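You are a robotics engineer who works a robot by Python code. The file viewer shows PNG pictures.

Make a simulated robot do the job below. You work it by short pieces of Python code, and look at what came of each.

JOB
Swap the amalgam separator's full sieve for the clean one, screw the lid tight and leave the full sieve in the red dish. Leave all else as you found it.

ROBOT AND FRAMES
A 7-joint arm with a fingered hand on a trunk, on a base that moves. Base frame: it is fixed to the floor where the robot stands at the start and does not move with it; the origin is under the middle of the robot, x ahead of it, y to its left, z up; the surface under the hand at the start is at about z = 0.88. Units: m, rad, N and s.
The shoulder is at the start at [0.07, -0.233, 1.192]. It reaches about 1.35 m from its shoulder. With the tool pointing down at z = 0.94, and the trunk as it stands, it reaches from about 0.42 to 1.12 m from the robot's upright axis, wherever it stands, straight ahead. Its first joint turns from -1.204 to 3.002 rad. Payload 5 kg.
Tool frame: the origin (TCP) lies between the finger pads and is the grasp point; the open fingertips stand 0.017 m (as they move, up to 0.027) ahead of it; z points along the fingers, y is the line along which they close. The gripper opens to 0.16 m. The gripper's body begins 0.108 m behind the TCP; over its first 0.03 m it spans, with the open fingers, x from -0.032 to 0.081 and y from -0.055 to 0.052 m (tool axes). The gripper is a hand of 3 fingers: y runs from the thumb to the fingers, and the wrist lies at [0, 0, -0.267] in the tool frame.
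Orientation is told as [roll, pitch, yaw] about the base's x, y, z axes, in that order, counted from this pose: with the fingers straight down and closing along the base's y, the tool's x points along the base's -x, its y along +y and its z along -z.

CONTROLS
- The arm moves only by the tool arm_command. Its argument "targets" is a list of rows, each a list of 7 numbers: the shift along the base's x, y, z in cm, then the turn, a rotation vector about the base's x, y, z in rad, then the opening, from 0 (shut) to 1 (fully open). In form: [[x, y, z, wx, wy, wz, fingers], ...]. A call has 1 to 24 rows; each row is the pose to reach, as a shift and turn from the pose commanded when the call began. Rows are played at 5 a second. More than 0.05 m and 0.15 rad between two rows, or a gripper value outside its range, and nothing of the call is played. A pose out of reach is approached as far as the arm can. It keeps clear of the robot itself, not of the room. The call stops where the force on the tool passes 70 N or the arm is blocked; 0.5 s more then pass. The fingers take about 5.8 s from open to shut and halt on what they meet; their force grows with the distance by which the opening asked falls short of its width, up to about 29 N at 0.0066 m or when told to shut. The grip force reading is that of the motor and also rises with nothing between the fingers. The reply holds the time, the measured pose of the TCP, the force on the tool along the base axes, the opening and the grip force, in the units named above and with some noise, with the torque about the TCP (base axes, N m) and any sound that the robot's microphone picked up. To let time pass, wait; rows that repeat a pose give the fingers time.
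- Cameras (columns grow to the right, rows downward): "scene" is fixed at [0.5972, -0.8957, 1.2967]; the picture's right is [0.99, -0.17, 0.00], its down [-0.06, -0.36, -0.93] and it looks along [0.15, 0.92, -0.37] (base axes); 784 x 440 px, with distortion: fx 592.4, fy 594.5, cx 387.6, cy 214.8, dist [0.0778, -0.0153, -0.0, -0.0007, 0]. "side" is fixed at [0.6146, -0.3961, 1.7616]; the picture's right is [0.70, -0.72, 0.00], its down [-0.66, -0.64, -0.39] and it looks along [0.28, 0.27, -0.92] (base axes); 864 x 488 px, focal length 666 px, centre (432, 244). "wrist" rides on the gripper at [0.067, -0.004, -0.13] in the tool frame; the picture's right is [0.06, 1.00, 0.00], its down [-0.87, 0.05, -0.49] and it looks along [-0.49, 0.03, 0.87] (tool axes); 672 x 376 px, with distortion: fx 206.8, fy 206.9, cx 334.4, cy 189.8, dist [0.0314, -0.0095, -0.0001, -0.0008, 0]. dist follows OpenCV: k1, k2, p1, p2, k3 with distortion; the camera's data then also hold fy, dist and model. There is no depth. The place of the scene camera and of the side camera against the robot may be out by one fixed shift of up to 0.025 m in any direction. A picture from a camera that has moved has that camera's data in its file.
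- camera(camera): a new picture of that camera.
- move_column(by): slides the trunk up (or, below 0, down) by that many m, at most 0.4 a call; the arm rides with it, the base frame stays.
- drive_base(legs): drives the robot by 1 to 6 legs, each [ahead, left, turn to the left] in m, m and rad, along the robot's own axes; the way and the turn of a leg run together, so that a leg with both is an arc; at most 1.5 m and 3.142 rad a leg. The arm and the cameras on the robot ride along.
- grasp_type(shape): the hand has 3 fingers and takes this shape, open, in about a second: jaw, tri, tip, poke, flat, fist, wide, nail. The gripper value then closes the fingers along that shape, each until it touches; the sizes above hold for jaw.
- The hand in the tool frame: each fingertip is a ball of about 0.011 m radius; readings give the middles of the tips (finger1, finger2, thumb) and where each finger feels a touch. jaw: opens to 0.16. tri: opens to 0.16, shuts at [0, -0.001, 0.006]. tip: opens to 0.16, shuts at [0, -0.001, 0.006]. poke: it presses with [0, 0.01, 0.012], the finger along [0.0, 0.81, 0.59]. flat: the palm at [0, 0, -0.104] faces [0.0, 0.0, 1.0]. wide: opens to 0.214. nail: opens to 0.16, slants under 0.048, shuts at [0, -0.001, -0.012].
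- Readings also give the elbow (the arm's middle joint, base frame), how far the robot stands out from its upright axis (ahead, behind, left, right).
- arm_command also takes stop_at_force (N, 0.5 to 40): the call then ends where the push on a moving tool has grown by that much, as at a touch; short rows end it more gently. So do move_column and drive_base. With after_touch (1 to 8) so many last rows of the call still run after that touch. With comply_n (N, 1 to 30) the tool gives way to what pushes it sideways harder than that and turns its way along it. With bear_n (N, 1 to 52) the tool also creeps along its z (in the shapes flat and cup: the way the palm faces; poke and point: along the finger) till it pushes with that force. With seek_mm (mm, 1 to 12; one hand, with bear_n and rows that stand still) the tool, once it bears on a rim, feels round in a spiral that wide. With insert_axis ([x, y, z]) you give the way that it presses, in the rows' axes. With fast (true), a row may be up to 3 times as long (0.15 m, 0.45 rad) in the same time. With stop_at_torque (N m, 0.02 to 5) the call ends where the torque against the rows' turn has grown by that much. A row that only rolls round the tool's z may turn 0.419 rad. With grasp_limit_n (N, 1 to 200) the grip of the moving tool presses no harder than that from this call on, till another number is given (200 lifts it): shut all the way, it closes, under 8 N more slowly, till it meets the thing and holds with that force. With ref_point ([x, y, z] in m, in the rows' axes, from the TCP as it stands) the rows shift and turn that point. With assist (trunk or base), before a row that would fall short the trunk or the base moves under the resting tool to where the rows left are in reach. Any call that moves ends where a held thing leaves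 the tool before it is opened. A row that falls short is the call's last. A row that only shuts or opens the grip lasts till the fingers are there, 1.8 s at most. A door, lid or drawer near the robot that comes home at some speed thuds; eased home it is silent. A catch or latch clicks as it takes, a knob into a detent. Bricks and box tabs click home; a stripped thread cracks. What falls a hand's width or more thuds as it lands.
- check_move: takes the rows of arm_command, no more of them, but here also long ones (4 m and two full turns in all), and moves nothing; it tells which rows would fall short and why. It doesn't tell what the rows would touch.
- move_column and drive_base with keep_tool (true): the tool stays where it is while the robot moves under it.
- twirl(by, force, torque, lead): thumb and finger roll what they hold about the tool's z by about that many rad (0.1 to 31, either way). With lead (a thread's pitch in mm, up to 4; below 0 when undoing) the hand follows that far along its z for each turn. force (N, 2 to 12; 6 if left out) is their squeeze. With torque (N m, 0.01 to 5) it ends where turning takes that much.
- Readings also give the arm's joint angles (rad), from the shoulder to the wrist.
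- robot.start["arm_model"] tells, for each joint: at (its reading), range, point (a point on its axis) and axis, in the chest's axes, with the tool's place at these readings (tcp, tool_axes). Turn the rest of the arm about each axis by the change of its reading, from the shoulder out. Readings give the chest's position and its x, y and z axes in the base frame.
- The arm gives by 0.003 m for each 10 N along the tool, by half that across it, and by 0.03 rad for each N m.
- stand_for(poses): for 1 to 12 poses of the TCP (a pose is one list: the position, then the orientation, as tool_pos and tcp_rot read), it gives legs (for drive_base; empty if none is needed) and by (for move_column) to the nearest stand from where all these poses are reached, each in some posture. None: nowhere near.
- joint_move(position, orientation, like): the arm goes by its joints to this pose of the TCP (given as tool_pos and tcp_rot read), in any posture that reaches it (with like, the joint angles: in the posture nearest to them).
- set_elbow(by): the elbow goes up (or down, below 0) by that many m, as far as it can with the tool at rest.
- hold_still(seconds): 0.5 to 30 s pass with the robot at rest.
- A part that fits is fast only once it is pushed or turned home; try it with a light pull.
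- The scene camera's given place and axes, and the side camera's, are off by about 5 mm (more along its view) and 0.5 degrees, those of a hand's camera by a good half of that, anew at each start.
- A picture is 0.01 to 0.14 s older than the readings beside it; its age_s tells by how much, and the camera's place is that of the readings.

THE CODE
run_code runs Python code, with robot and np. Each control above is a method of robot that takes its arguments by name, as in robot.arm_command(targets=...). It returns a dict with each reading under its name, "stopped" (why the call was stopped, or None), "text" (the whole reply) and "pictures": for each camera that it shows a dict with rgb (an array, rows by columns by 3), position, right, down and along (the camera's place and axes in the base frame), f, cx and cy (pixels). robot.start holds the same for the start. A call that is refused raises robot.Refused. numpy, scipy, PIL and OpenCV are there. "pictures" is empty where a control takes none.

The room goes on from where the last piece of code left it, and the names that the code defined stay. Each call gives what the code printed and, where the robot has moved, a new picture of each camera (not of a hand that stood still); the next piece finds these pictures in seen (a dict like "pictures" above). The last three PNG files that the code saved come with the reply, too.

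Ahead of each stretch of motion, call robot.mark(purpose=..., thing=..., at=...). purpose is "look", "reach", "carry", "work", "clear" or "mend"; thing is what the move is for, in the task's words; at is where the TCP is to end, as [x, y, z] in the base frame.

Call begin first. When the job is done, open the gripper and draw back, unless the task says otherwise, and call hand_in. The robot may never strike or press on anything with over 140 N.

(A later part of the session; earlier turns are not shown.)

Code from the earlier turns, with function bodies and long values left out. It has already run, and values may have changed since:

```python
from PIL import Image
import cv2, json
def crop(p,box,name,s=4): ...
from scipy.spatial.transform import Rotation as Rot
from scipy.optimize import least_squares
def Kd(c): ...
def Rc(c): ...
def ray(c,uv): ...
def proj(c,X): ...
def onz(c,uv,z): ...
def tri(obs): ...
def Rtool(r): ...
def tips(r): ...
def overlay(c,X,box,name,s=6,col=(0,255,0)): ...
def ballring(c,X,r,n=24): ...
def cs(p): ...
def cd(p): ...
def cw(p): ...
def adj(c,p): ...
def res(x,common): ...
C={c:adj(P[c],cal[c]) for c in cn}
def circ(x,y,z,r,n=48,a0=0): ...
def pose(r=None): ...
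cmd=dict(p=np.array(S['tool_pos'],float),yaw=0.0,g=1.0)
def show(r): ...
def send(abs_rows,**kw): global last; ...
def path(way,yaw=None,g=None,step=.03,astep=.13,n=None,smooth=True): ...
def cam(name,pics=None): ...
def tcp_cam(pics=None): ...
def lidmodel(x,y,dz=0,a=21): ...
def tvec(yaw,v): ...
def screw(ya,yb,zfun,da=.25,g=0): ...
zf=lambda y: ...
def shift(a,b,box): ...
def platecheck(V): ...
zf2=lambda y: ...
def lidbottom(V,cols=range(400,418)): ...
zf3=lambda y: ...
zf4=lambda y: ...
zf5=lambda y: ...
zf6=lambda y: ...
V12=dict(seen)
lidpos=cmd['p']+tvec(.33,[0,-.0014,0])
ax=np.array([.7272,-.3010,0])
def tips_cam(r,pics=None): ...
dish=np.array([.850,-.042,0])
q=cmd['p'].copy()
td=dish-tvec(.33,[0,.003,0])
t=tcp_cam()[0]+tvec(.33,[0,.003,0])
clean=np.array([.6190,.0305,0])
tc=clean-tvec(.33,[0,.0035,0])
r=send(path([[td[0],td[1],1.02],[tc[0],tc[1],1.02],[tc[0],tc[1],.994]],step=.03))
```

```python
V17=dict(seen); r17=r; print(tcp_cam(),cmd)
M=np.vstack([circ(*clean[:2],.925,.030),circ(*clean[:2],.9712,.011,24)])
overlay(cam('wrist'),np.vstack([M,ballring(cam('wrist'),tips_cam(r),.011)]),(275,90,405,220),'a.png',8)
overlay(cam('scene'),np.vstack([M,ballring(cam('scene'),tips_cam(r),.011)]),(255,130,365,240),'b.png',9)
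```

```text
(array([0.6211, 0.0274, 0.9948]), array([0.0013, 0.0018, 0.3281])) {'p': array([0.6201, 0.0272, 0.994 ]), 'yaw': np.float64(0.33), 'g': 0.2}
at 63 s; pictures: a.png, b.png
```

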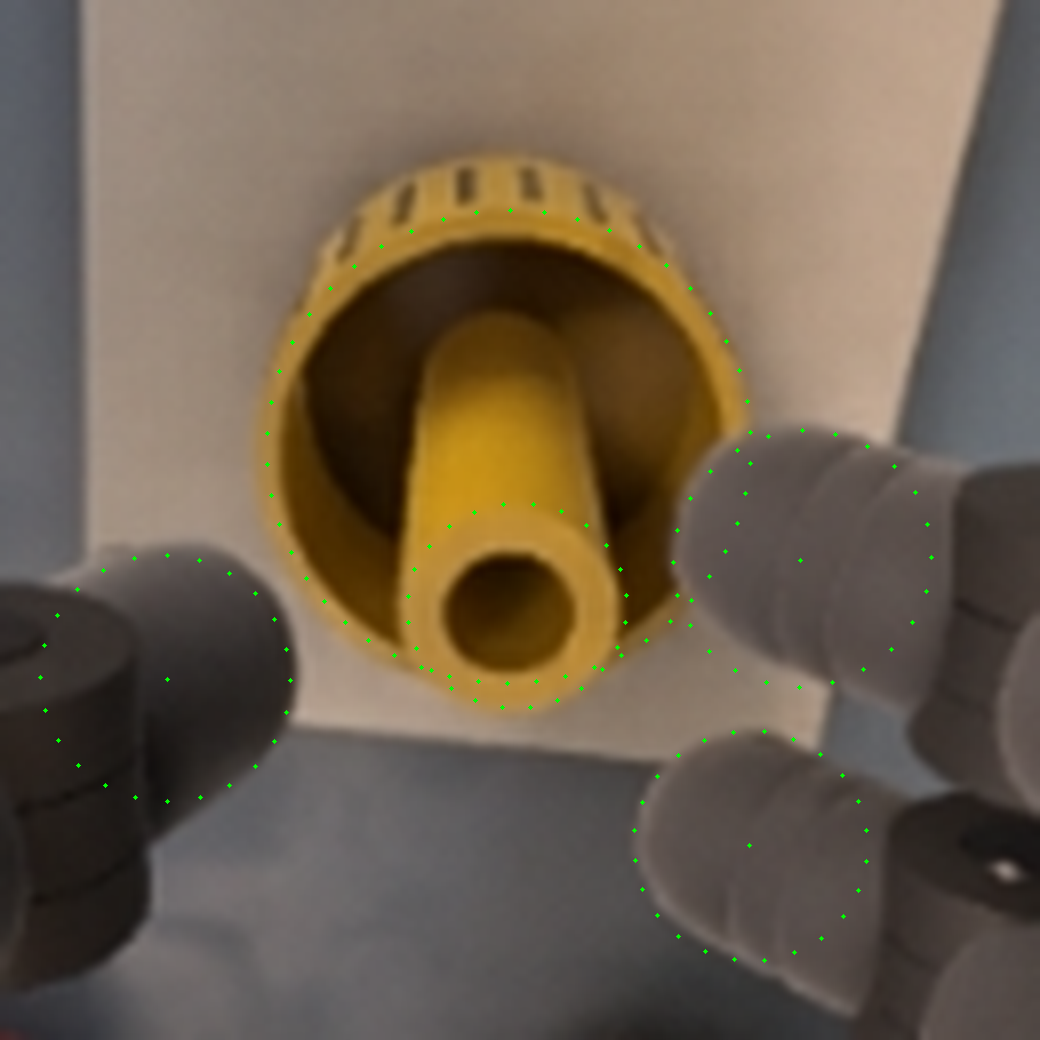

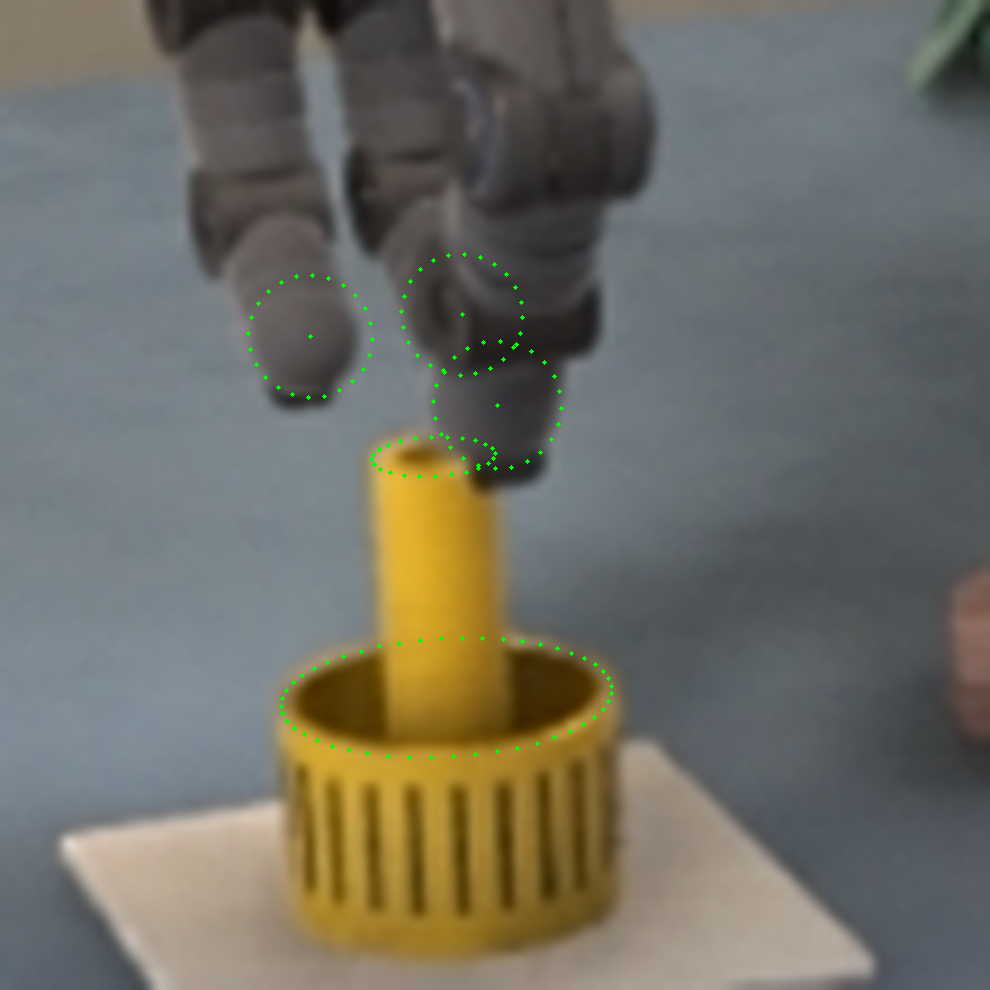

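```python
q=cmd['p']+[.0003,0,-.025]
r=send(path([q],g=.13,n=4)+[[*q,.33,.13],[*q,.33,0],[*q,.33,0],[*q,.33,0]],grasp_limit_n=14); show(r)
Vg={c:robot.camera(camera=c)['pictures'][c] for c in('wrist','scene')}; rg=r; print(tcp_cam(Vg))
tb=ax-tvec(.33,[0,.003,0])
if len([t for t in r.get('touch',[]) if t])==3 and .009<r['gripper_width']<.017:
    robot.mark(purpose='carry',thing='clean sieve',at=[tb[0],tb[1],.984])
    r=send(path([[q[0],q[1],1.04],[.70,-.215,1.09],[tb[0],tb[1],1.09],[tb[0],tb[1],1.070]],step=.027)); show(r)
```

```text
t: 65.8
tool_pos: [0.6202, 0.0278, 0.9681]
tcp_rot: [0.004, 0.0, 0.327]
contact_force: [-0.6, -0.4, 0.5]
mean force: [0.02, -0.33, 0.27]
ft_torque: [0.01, 0.01, 0.01]
gripper_width: 0.0119
grip_force: 10.3
shape: jaw
fingertips: [[0.0145, 0.0157, 0.0056], [-0.0148, 0.016, 0.0061], [-0.0002, -0.0158, 0.0044]]
touch: [[0.0084, 0.0116, 0.0056], [-0.0083, 0.0105, 0.0059], [0.0016, -0.0072, 0.0043]]
joints [2.121, 0.319, -1.932, 2.051, -1.171, 0.379, 1.384] stopped None
(array([0.621 , 0.0266, 0.9677]), array([-0.    ,  0.0015,  0.3274]))
t: 70.3
tool_pos: [0.7279, -0.3043, 1.0705]
tcp_rot: [0.004, 0.001, 0.327]
contact_force: [-0.2, -1.2, -1.0]
ft_torque: [0.02, 0.0, -0.02]
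gripper_width: 0.0113
grip_force: 10.3
shape: jaw
fingertips: [[0.0145, 0.0157, 0.0056], [-0.0148, 0.016, 0.0061], [-0.0002, -0.0158, 0.0044]]
touch: [[0.0074, 0.0109, 0.0067], [-0.0089, 0.0113, 0.0063], [0.0013, -0.0074, 0.0046]]
joints [2.388, 0.709, -2.26, 1.873, -1.3, 0.531, 0.696] stopped None
at 70 s; pictures: scene, wrist, side
```

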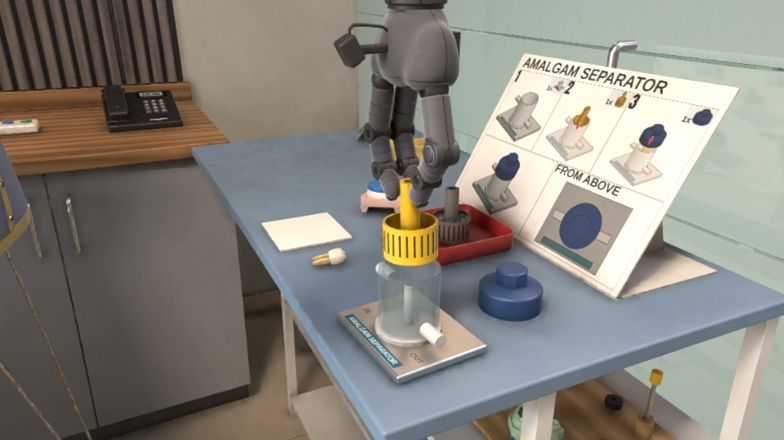

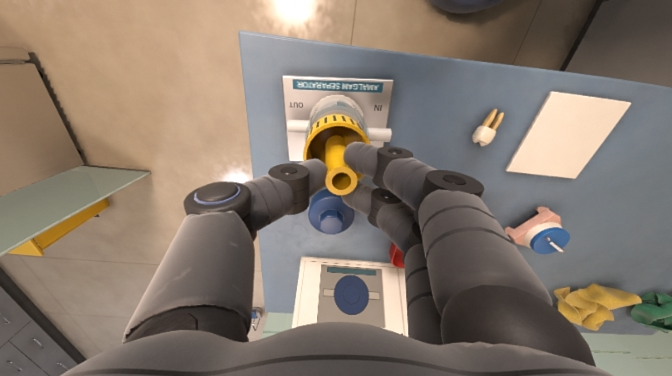

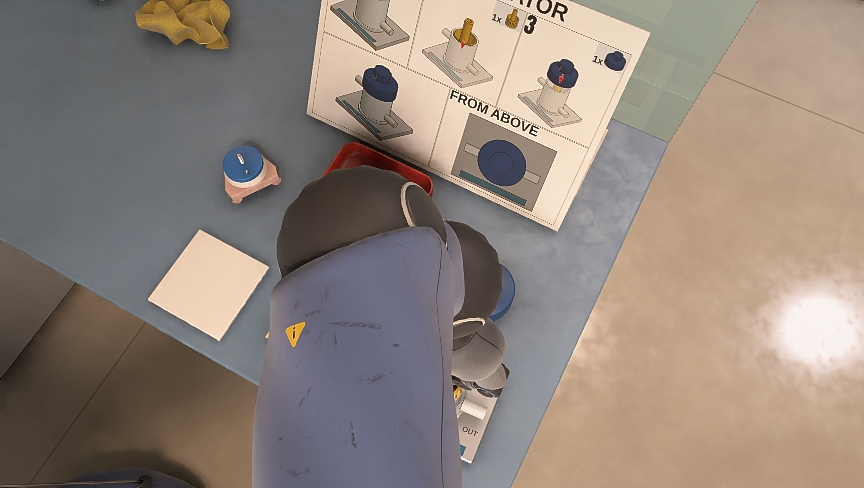

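```python
V18=dict(seen); r18=r; print(tcp_cam(),cmd)
zt=1.0735
M=np.vstack([circ(*ax[:2],zt-.046,.0305),circ(*ax[:2],zt-.088,.0305),circ(*ax[:2],zt,.011,24)])
overlay(cam('wrist'),M,(285,85,395,205),'a.png',9)
overlay(cam('scene'),np.vstack([M,circ(*ax[:2],.9725,.036)]),(360,165,460,290),'b.png',9)
crop(Vg['wrist'],(285,85,395,205),'c.png',9)
```

```text
(array([ 0.7271, -0.3041,  1.0697]), array([-0.    ,  0.0021,  0.3277])) {'p': array([ 0.7282, -0.3038,  1.07  ]), 'yaw': np.float64(0.33), 'g': 0}
at 70 s; pictures: a.png, b.png, c.png
```

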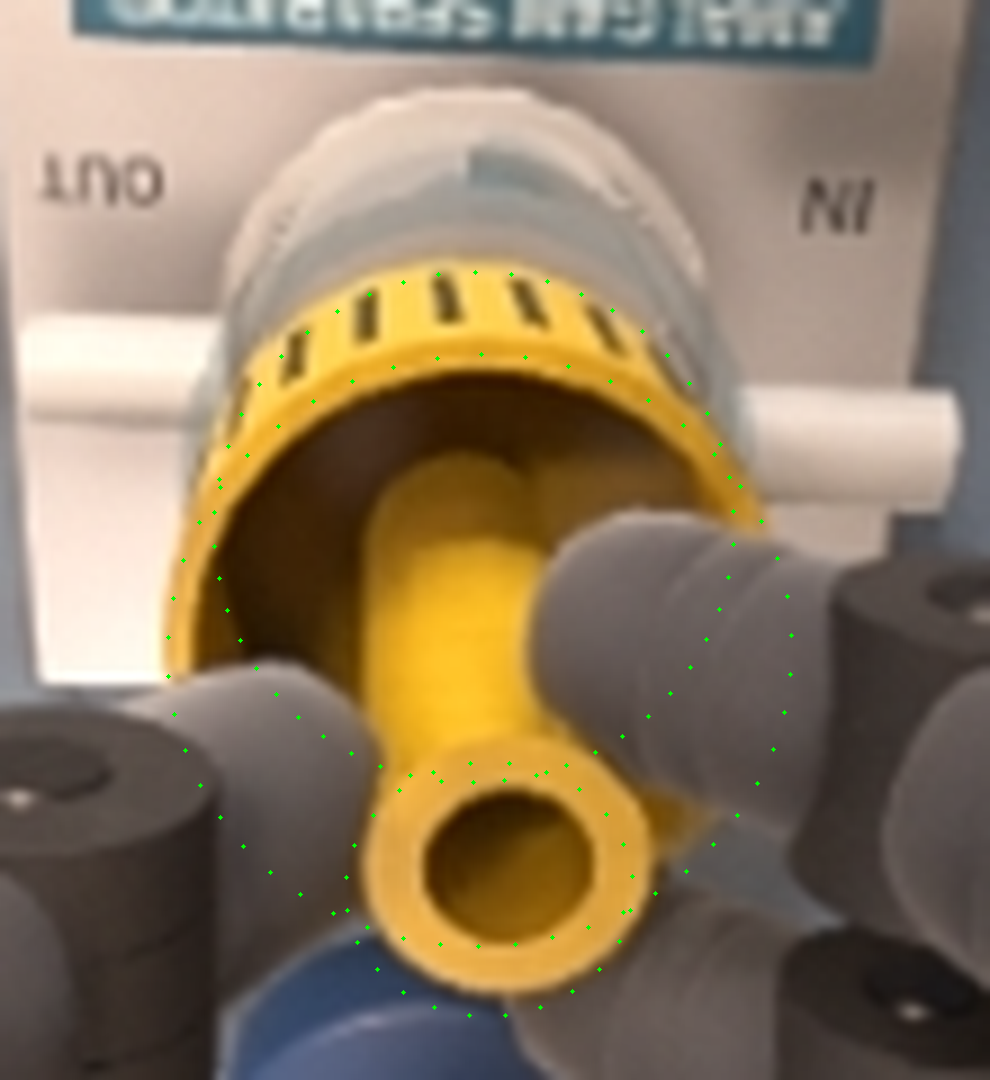

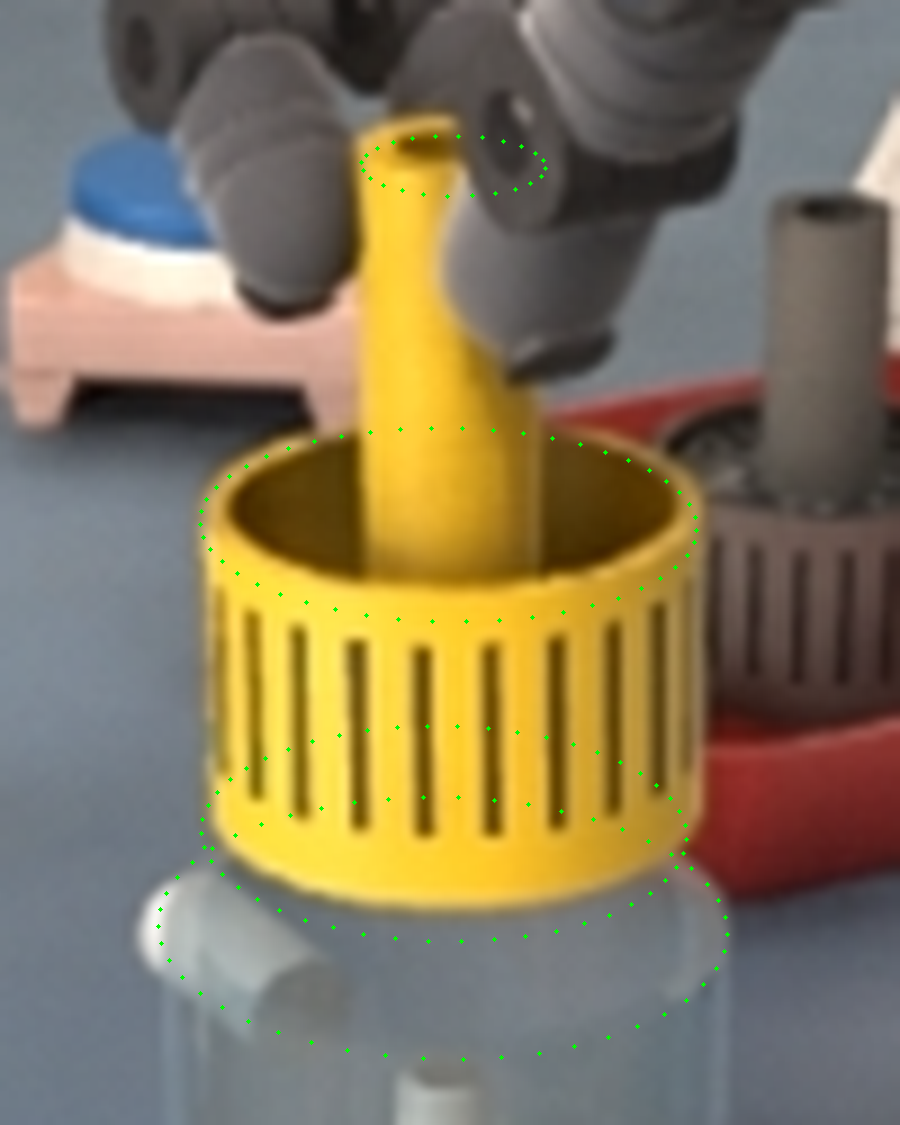

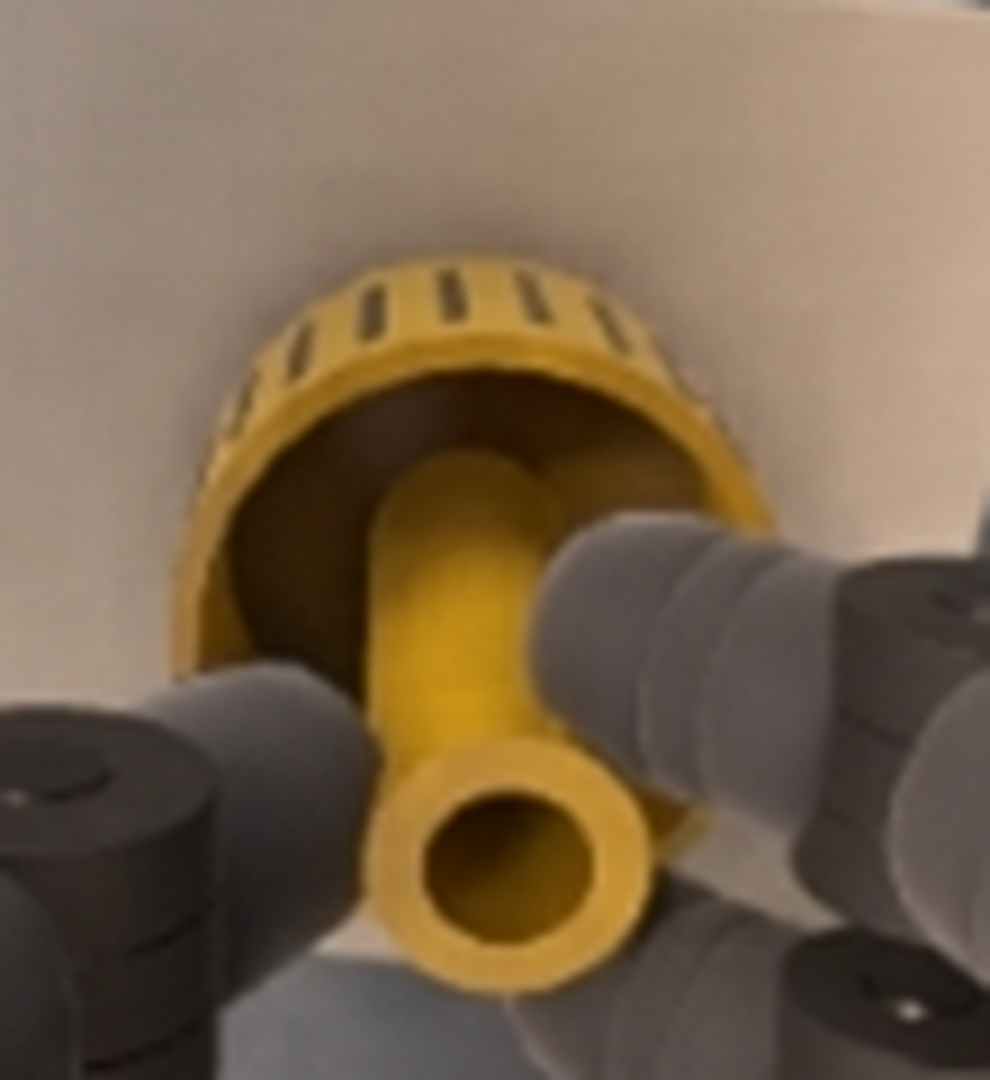

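```python
def wpx(p): return np.array([p[0]/9+285-.5,p[1]/9+85-.5])
def spx(p): return np.array([p[0]/9+360-.5,p[1]/9+165-.5])
obs=[('wrist','top',[(362,864),(655,866),(508,735),(508,995)]),
('wrist','rim',[(163,640),(200,500),(275,410),(470,337),(650,392),(770,525)]),
('wrist','rin',[(193,640),(240,505),(470,370),(690,475)]),
('scene','top',[(355,150),(440,117)]),
('scene','rin',[(230,510),(678,505),(450,588)]),('scene','rim',[(202,510),(708,507)]),
('scene','foot',[(455,908),(214,800),(701,800),(300,882),(610,882)])]
Cw={c:cam(c,V18) for c in('wrist','scene')}
def sres(x,ret=False):
    top=x[:3];Rr=Rot.from_rotvec([x[3],x[4],0]).as_matrix()
    geo=dict(top=(0,.011),rim=(x[5],x[6]),rin=(x[5],x[7]),foot=(x[8],x[6]))
    out=[]
    for c,n_,ps in obs:
        h,rad=geo[n_]; U=proj(Cw[c],top+circ(0,0,-h,rad,1440)@Rr.T+(np.r_[x[9:11],0] if c=='wrist' else 0))
        for p_ in ps:
            u=(wpx if c=='wrist' else spx)(p_); i=np.argmin(((U-u)**2).sum(1)); t=U[(i+1)%1440]-U[i-1]; t/=np.linalg.norm(t); d=u-U[i]
            out.append((t[0]*d[1]-t[1]*d[0])/.3)
    return np.r_[out,(x[5]-.046)/.002,(x[8]-.087)/.002,x[9:11]/.001]
g=least_squares(sres,[*ax[:2],1.075,0,0,.046,.0305,.028,.087,0,0],x_scale=.001,diff_step=None)
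print(g.cost,g.x)
d=Rot.from_rotvec([g.x[3],g.x[4],0]).apply([0,0,-1]); print('foot',g.x[:3]+d*g.x[8],'tool dir',d@tvec(.33,[1,0,0]),d@tvec(.33,[0,1,0]))
```

```text
20.88422827530292 [ 0.7263 -0.3001  1.0753 -0.0242 -0.0315  0.0456  0.0304  0.0273  0.0854 -0.0021 -0.0007]
foot [ 0.729  -0.3022  0.99  ] tool dir -0.021928591220149098 -0.03305142434361947
at 70 s; pictures: none, as the robot has not moved
```

```python
tilt=np.array([.024,.030,0])
goal=np.array([.7291,-.3045]); d=(goal-cmd['p'][:2])*100
rows=[[d[0]*s,d[1]*s,dz,*(tilt*s),0] for s,dz in((.5,-.3),(1,-.7),(1,-1.1),(1,-1.4))]
r=robot.arm_command(targets=[[float(v) for v in q] for q in rows],stop_at_force=2.5); show(r)
cmd['p']=np.r_[goal,1.056]
Vq={c:robot.camera(camera=c)['pictures'][c] for c in('wrist','scene')}; print(tcp_cam(Vq))
zt=1.0615;bx=(.7276,-.3003)
M=np.vstack([circ(*bx,zt-.0456,.0305),circ(*bx,zt-.0854,.0305),circ(*bx,zt,.011,24)])
overlay(cam('wrist',Vq),np.vstack([M,circ(*bx,.9725,.036)]),(285,85,395,205),'a.png',9)
overlay(cam('scene',Vq),np.vstack([M,circ(*bx,.9725,.036)]),(360,175,460,300),'b.png',9)
```

```text
t: 71.5
tool_pos: [0.7282, -0.3054, 1.0569]
tcp_rot: [0.032, 0.023, 0.331]
contact_force: [0.0, -0.1, 0.0]
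ft_torque: [-0.01, -0.01, -0.01]
gripper_width: 0.0113
grip_force: 9.8
shape: jaw
fingertips: [[0.0145, 0.0157, 0.0056], [-0.0148, 0.016, 0.0061], [-0.0002, -0.0158, 0.0044]]
touch: [[0.0079, 0.0111, 0.006], [-0.0084, 0.0107, 0.0055], [0.0011, -0.0075, 0.0052]]
joints [2.361, 0.714, -2.262, 1.854, -1.295, 0.548, 0.679] stopped None
(array([ 0.7285, -0.3053,  1.056 ]), array([0.0317, 0.0239, 0.3294]))
at 72 s; pictures: scene, wrist, side, a.png, b.png
```

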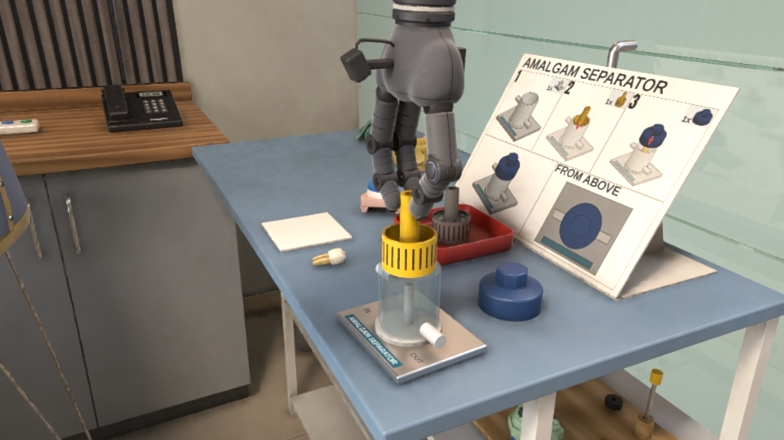

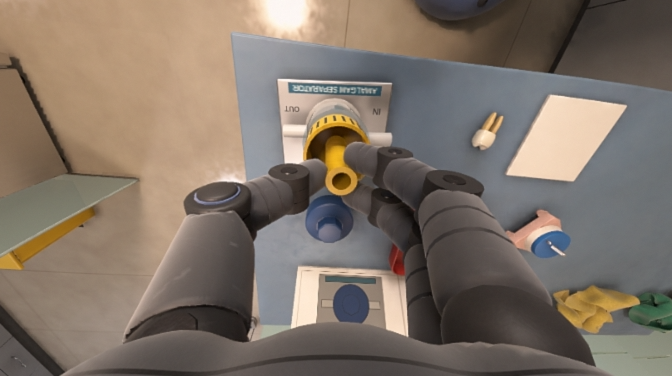

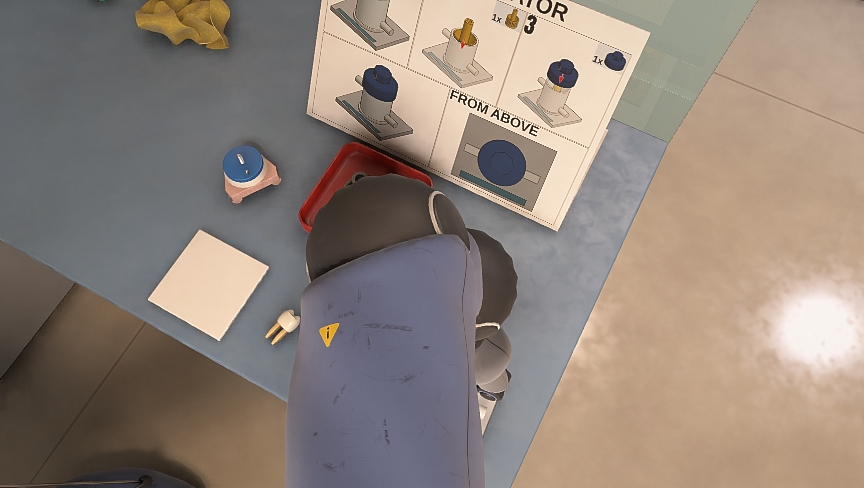

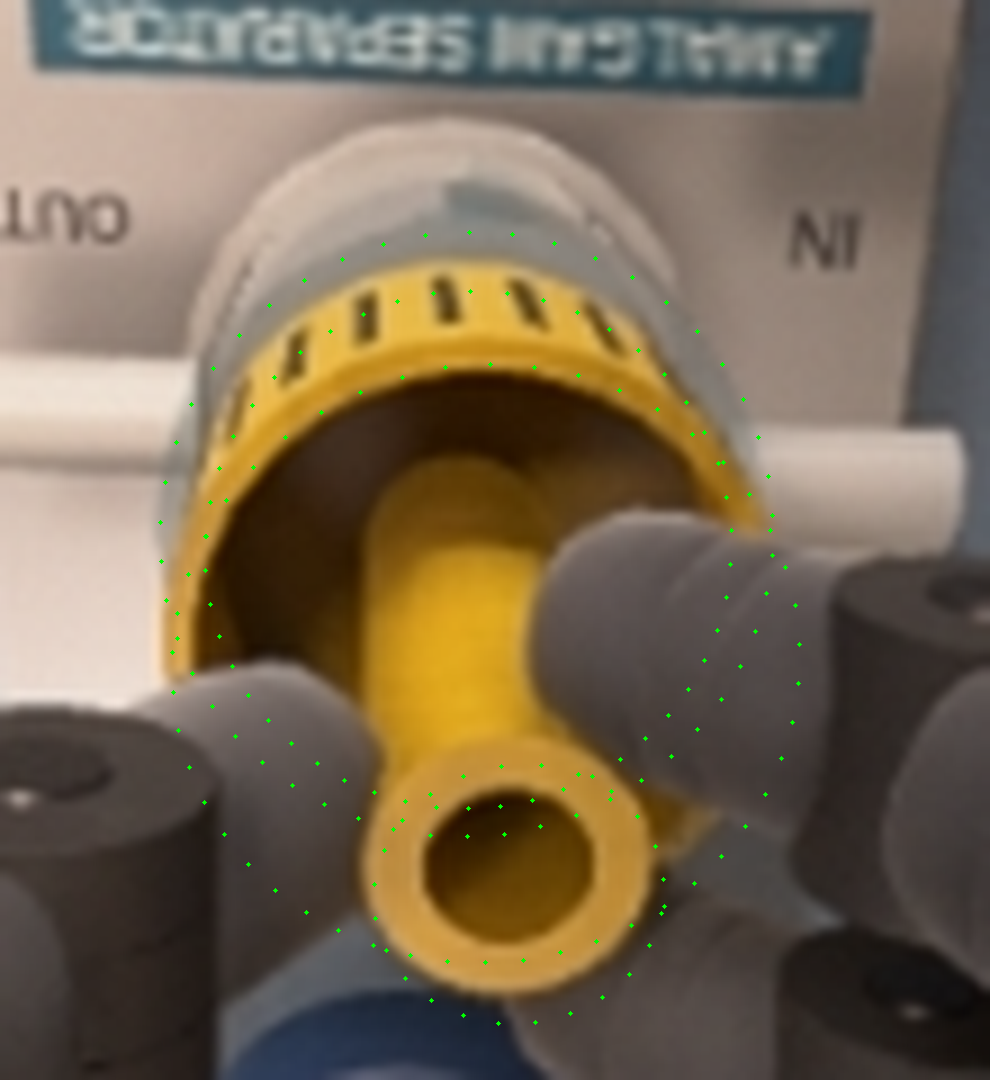

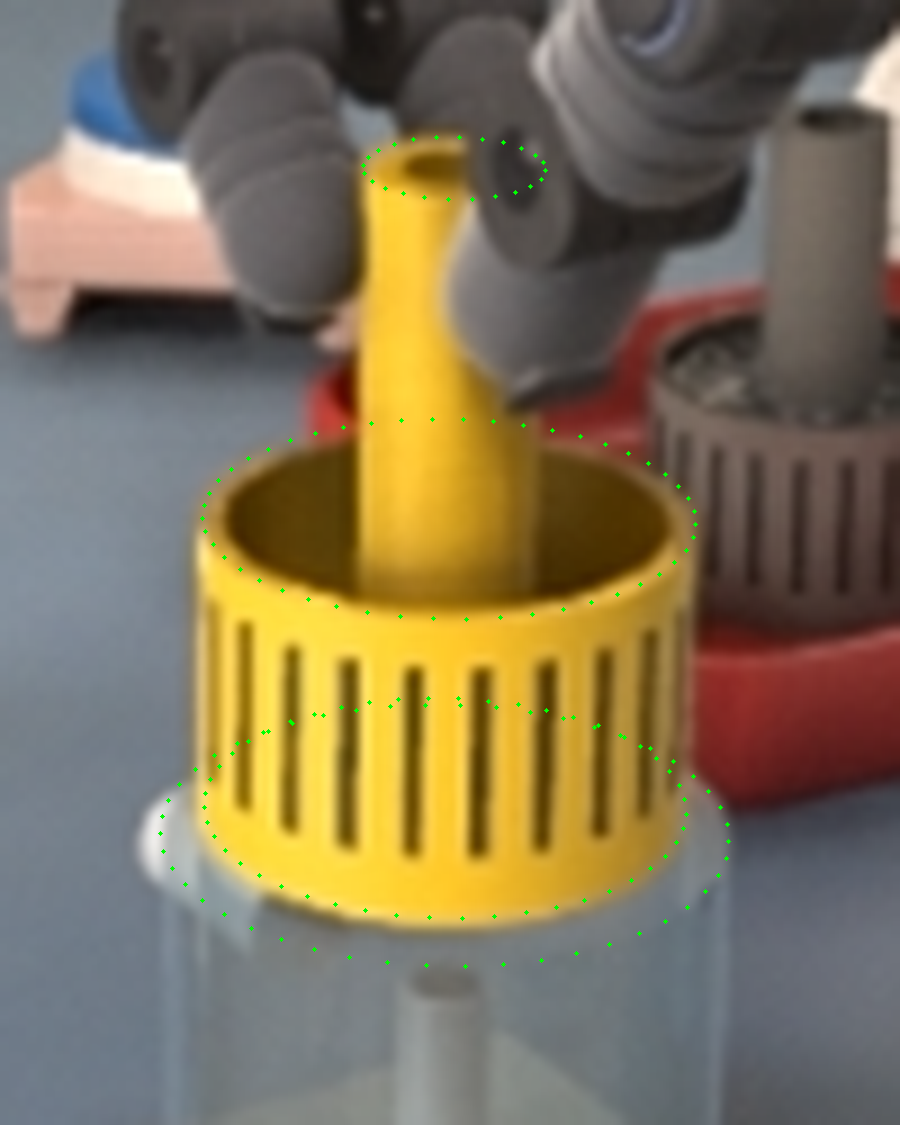

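```python
gx,gy=goal+[.0004,.0003]
zs=[1.054,1.052,1.049,1.045,1.040,1.035,1.032,1.030,1.028,1.025,1.02,1.015,1.01,1.005,1.0,.995,.99,.987,.9845,.983]
r=send([[gx,gy,z,.33,0] for z in zs],stop_at_force=2.5); show(r)
```

```text
t: 75.9
tool_pos: [0.7284, -0.303, 0.9822]
tcp_rot: [0.032, 0.021, 0.331]
contact_force: [0.0, -0.8, -0.2]
ft_torque: [-0.02, -0.02, 0.04]
gripper_width: 0.0113
grip_force: 10.1
shape: jaw
fingertips: [[0.0145, 0.0157, 0.0056], [-0.0148, 0.016, 0.0061], [-0.0002, -0.0158, 0.0044]]
touch: [[0.008, 0.0109, 0.0064], [-0.0095, 0.0108, 0.0054], [0.001, -0.0069, 0.0047]]
joints [2.278, 0.726, -2.286, 1.89, -1.215, 0.454, 0.724] stopped None
at 76 s; pictures: scene, wrist, side
```

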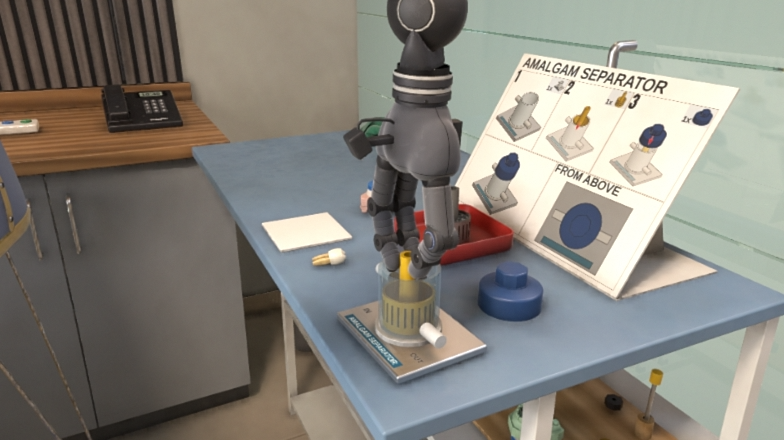

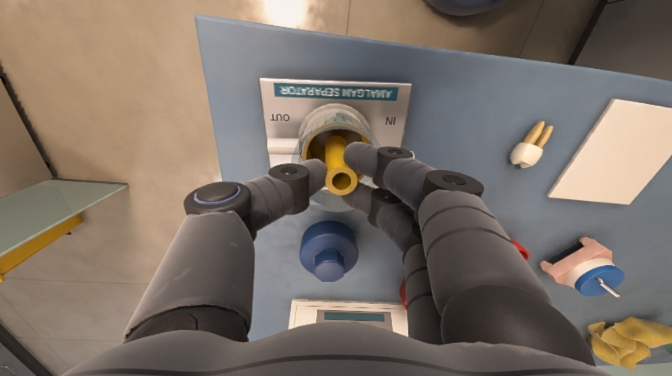

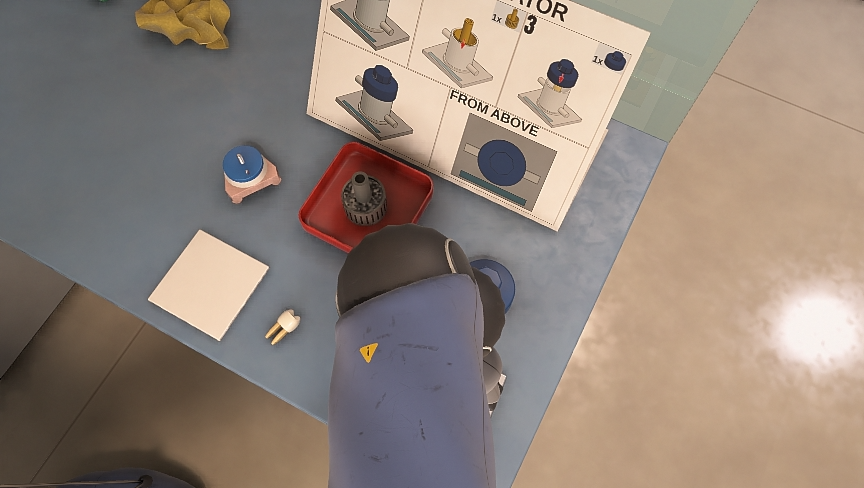

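```python
V19=dict(seen)
r=send([[gx,gy,z,.33,0] for z in (.982,.981,.980)],stop_at_force=2); show(r)
if r['stopped']: cmd['p']=np.array([gx,gy,cmd['p'][2]]); cmd['yaw']=.33
robot.mark(purpose='clear',thing='clean sieve',at=[gx,gy,1.02])
r=send([[*cmd['p'],.33,.105]]*2); show(r)
Vq={c:robot.camera(camera=c)['pictures'][c] for c in('scene',)}
Image.fromarray(np.hstack([cv2.resize(V['scene']['rgb'][240:355,370:450],None,fx=7,fy=7,interpolation=cv2.INTER_CUBIC) for V in(V12,V19,Vq)])).save('a.png')
```

```text
t: 76.9
tool_pos: [0.7286, -0.3038, 0.9811]
tcp_rot: [0.032, 0.021, 0.331]
contact_force: [0.4, -0.8, -0.5]
ft_torque: [-0.02, 0.01, -0.02]
gripper_width: 0.0121
grip_force: 9.9
shape: jaw
fingertips: [[0.0145, 0.0157, 0.0056], [-0.0148, 0.016, 0.0061], [0.0, -0.0169, 0.0037]]
touch: [[0.0079, 0.0109, 0.0064], [-0.0092, 0.0101, 0.006], [0.001, -0.0072, 0.0048]]
joints [2.274, 0.726, -2.285, 1.888, -1.213, 0.45, 0.724] stopped None
t: 78.1
tool_pos: [0.7285, -0.3036, 0.9813]
tcp_rot: [0.032, 0.021, 0.331]
contact_force: [-1.1, 1.7, 0.3]
mean force: [-0.77, 0.14, 0.01]
ft_torque: [0.0, -0.01, 0.0]
gripper_width: 0.017
grip_force: 0.0
shape: jaw
fingertips: [[0.0151, 0.0177, 0.0061], [-0.0149, 0.0166, 0.0051], [-0.0006, -0.0186, 0.0039]]
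touch: [-, [-0.0183, 0.0234, 0.0075], [-0.0032, -0.0261, 0.0064]]
joints [2.274, 0.726, -2.285, 1.888, -1.213, 0.452, 0.724] stopped None
at 78 s; pictures: scene, wrist, side, a.png
```

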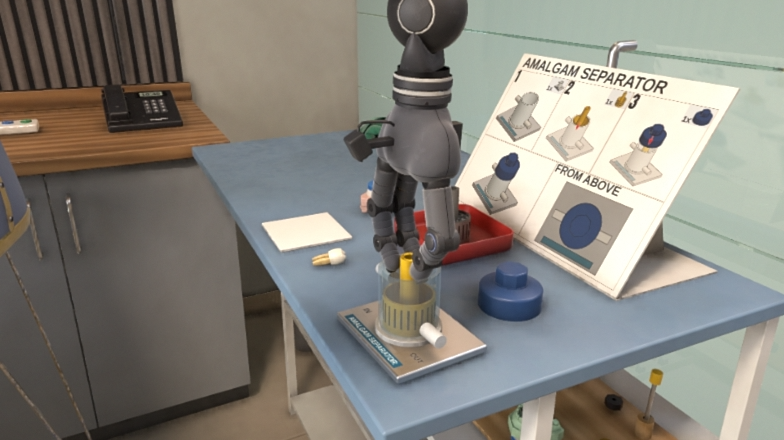

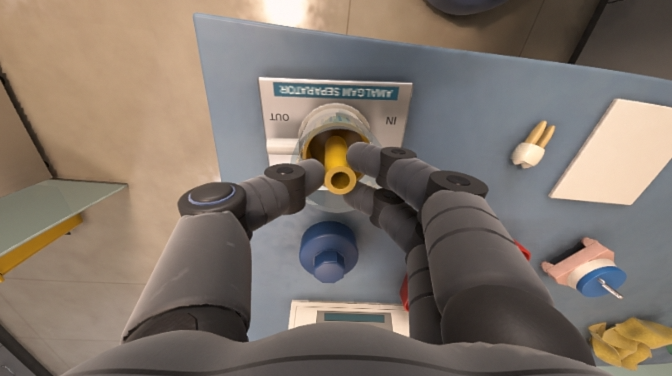

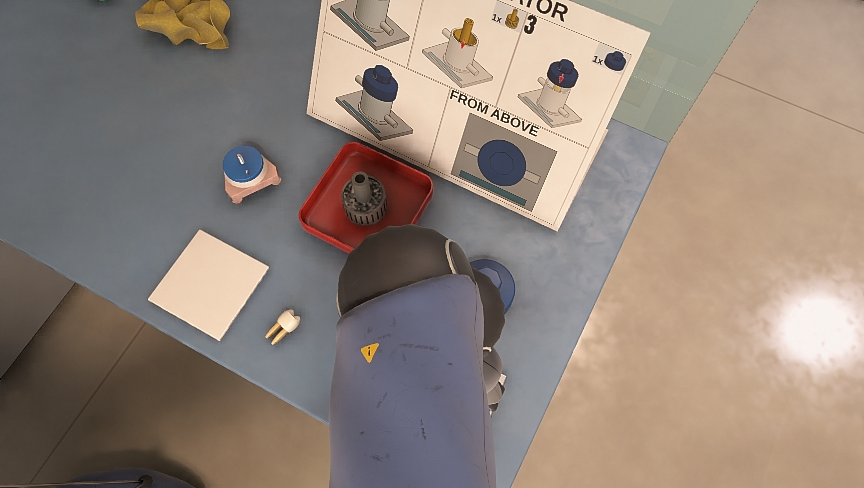

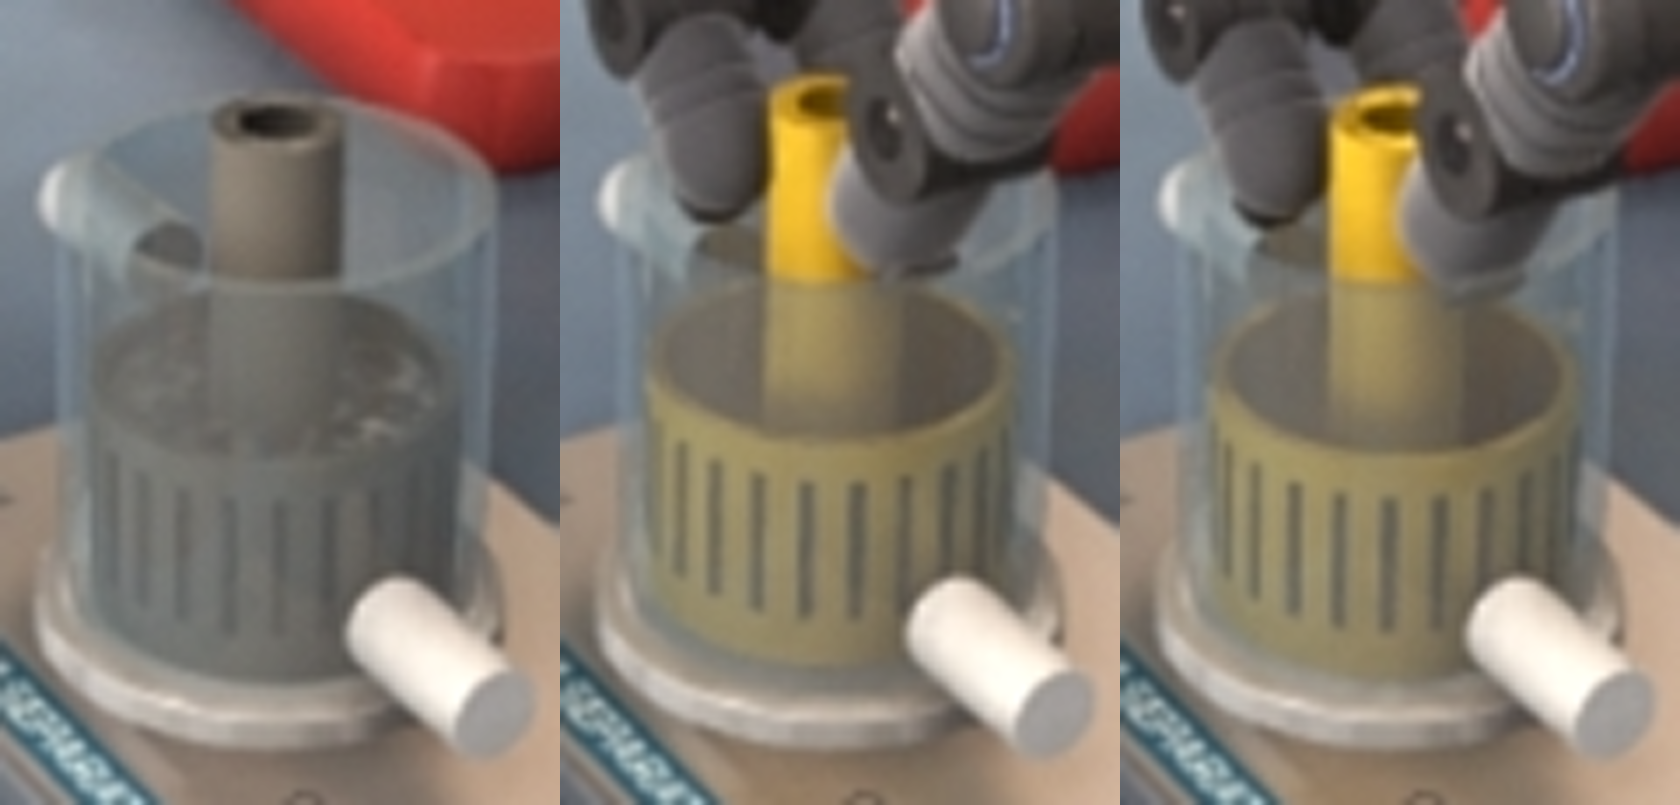

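```python
rows=[[0,0,dz,*(-tilt*s),g_] for dz,s,g_ in((.4,0,.105),(1.0,.3,.13),(2.0,.7,.2),(3.2,1,.3))]
r=robot.arm_command(targets=[[float(v) for v in q] for q in rows]); cmd['p']=cmd['p']+[0,0,.032]; cmd['g']=.3; show(r)
off=[-.0002,-.0012,0]; lidc=np.array([.8735,-.2505,0]); tl=lidc-tvec(2.1,off)
robot.mark(purpose='reach',thing='separator lid',at=[tl[0],tl[1],.902])
r=send(path([[.79,-.28,1.025],[tl[0],tl[1],1.005],[tl[0],tl[1],.935]],yaw=2.1,g=.62,astep=.14),grasp_limit_n=200); show(r)
```

```text
t: 79.4
tool_pos: [0.7293, -0.3042, 1.012]
tcp_rot: [0.002, 0.002, 0.327]
contact_force: [0.0, 0.7, -1.6]
ft_torque: [-0.01, 0.0, 0.01]
gripper_width: 0.0483
grip_force: 0.1
shape: jaw
fingertips: [[0.0153, 0.0341, 0.0055], [-0.0149, 0.0343, 0.0061], [-0.0005, -0.0361, 0.0054]]
joints [2.314, 0.723, -2.267, 1.899, -1.25, 0.452, 0.728] stopped None
t: 83.0
tool_pos: [0.8733, -0.2519, 0.9359]
tcp_rot: [0.001, -0.002, 2.101]
contact_force: [-1.3, -1.1, 0.0]
ft_torque: [0.0, 0.01, -0.05]
gripper_width: 0.0978
grip_force: 0.0
shape: jaw
fingertips: [[0.0151, 0.0601, 0.0051], [-0.0146, 0.0597, 0.0066], [-0.0002, -0.0609, 0.005]]
joints [2.091, 0.508, -2.26, 1.531, -1.173, 0.461, -1.143] stopped None
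at 83 s; pictures: scene, wrist, side
```

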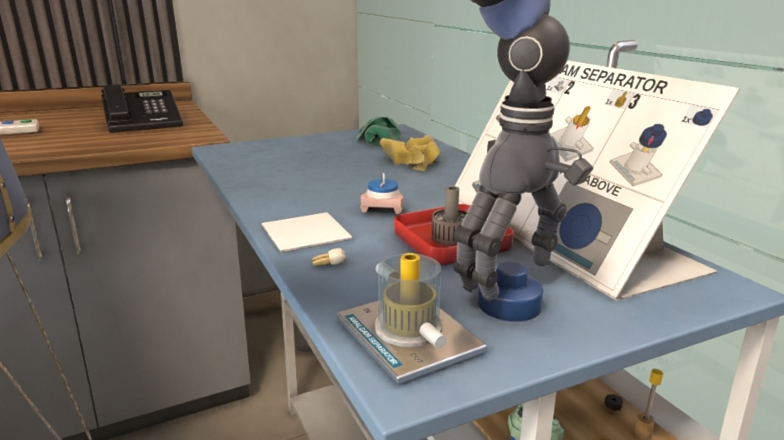

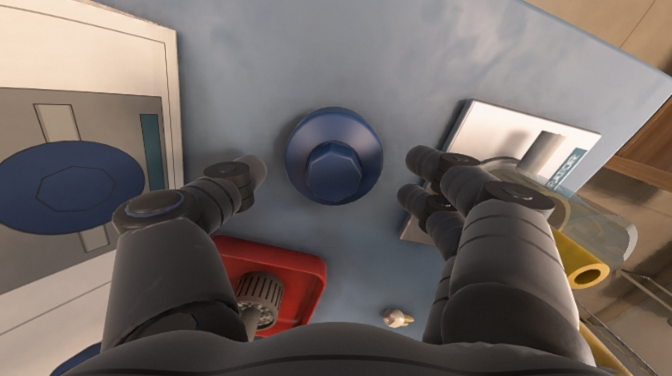

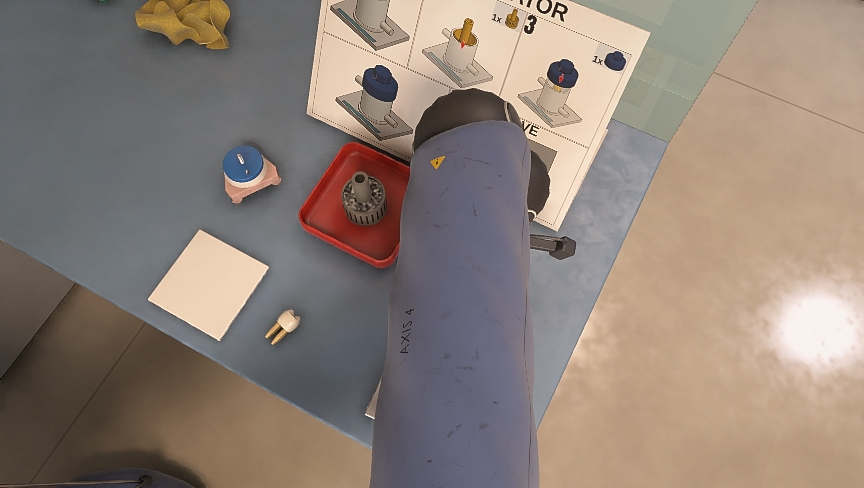

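```python
V20=dict(seen); print(tcp_cam(),cmd); platecheck(V20)
overlay(cam('wrist'),np.vstack([lidmodel(*lidc[:2],-.08),ballring(cam('wrist'),tips_cam(r),.011)]),(210,85,470,250),'b.png',5)
Image.fromarray(np.hstack([cv2.resize(V['scene']['rgb'][240:355,370:450],None,fx=8,fy=8,interpolation=cv2.INTER_CUBIC) for V in(V12,V20)])).save('a.png')
```

```text
(array([ 0.8713, -0.2506,  0.9334]), array([-0.0004, -0.0002,  2.0991])) {'p': array([ 0.8726, -0.2513,  0.935 ]), 'yaw': np.float64(2.1), 'g': 0.62}
A (array([-0.25,  0.5 ]), 0.709)
B (array([-0.19, -0.11]), 0.976)
C (array([-1.46,  0.58]), 0.704)
card (array([ 0.08, -0.08]), 0.722)
at 83 s; pictures: b.png, a.png
```

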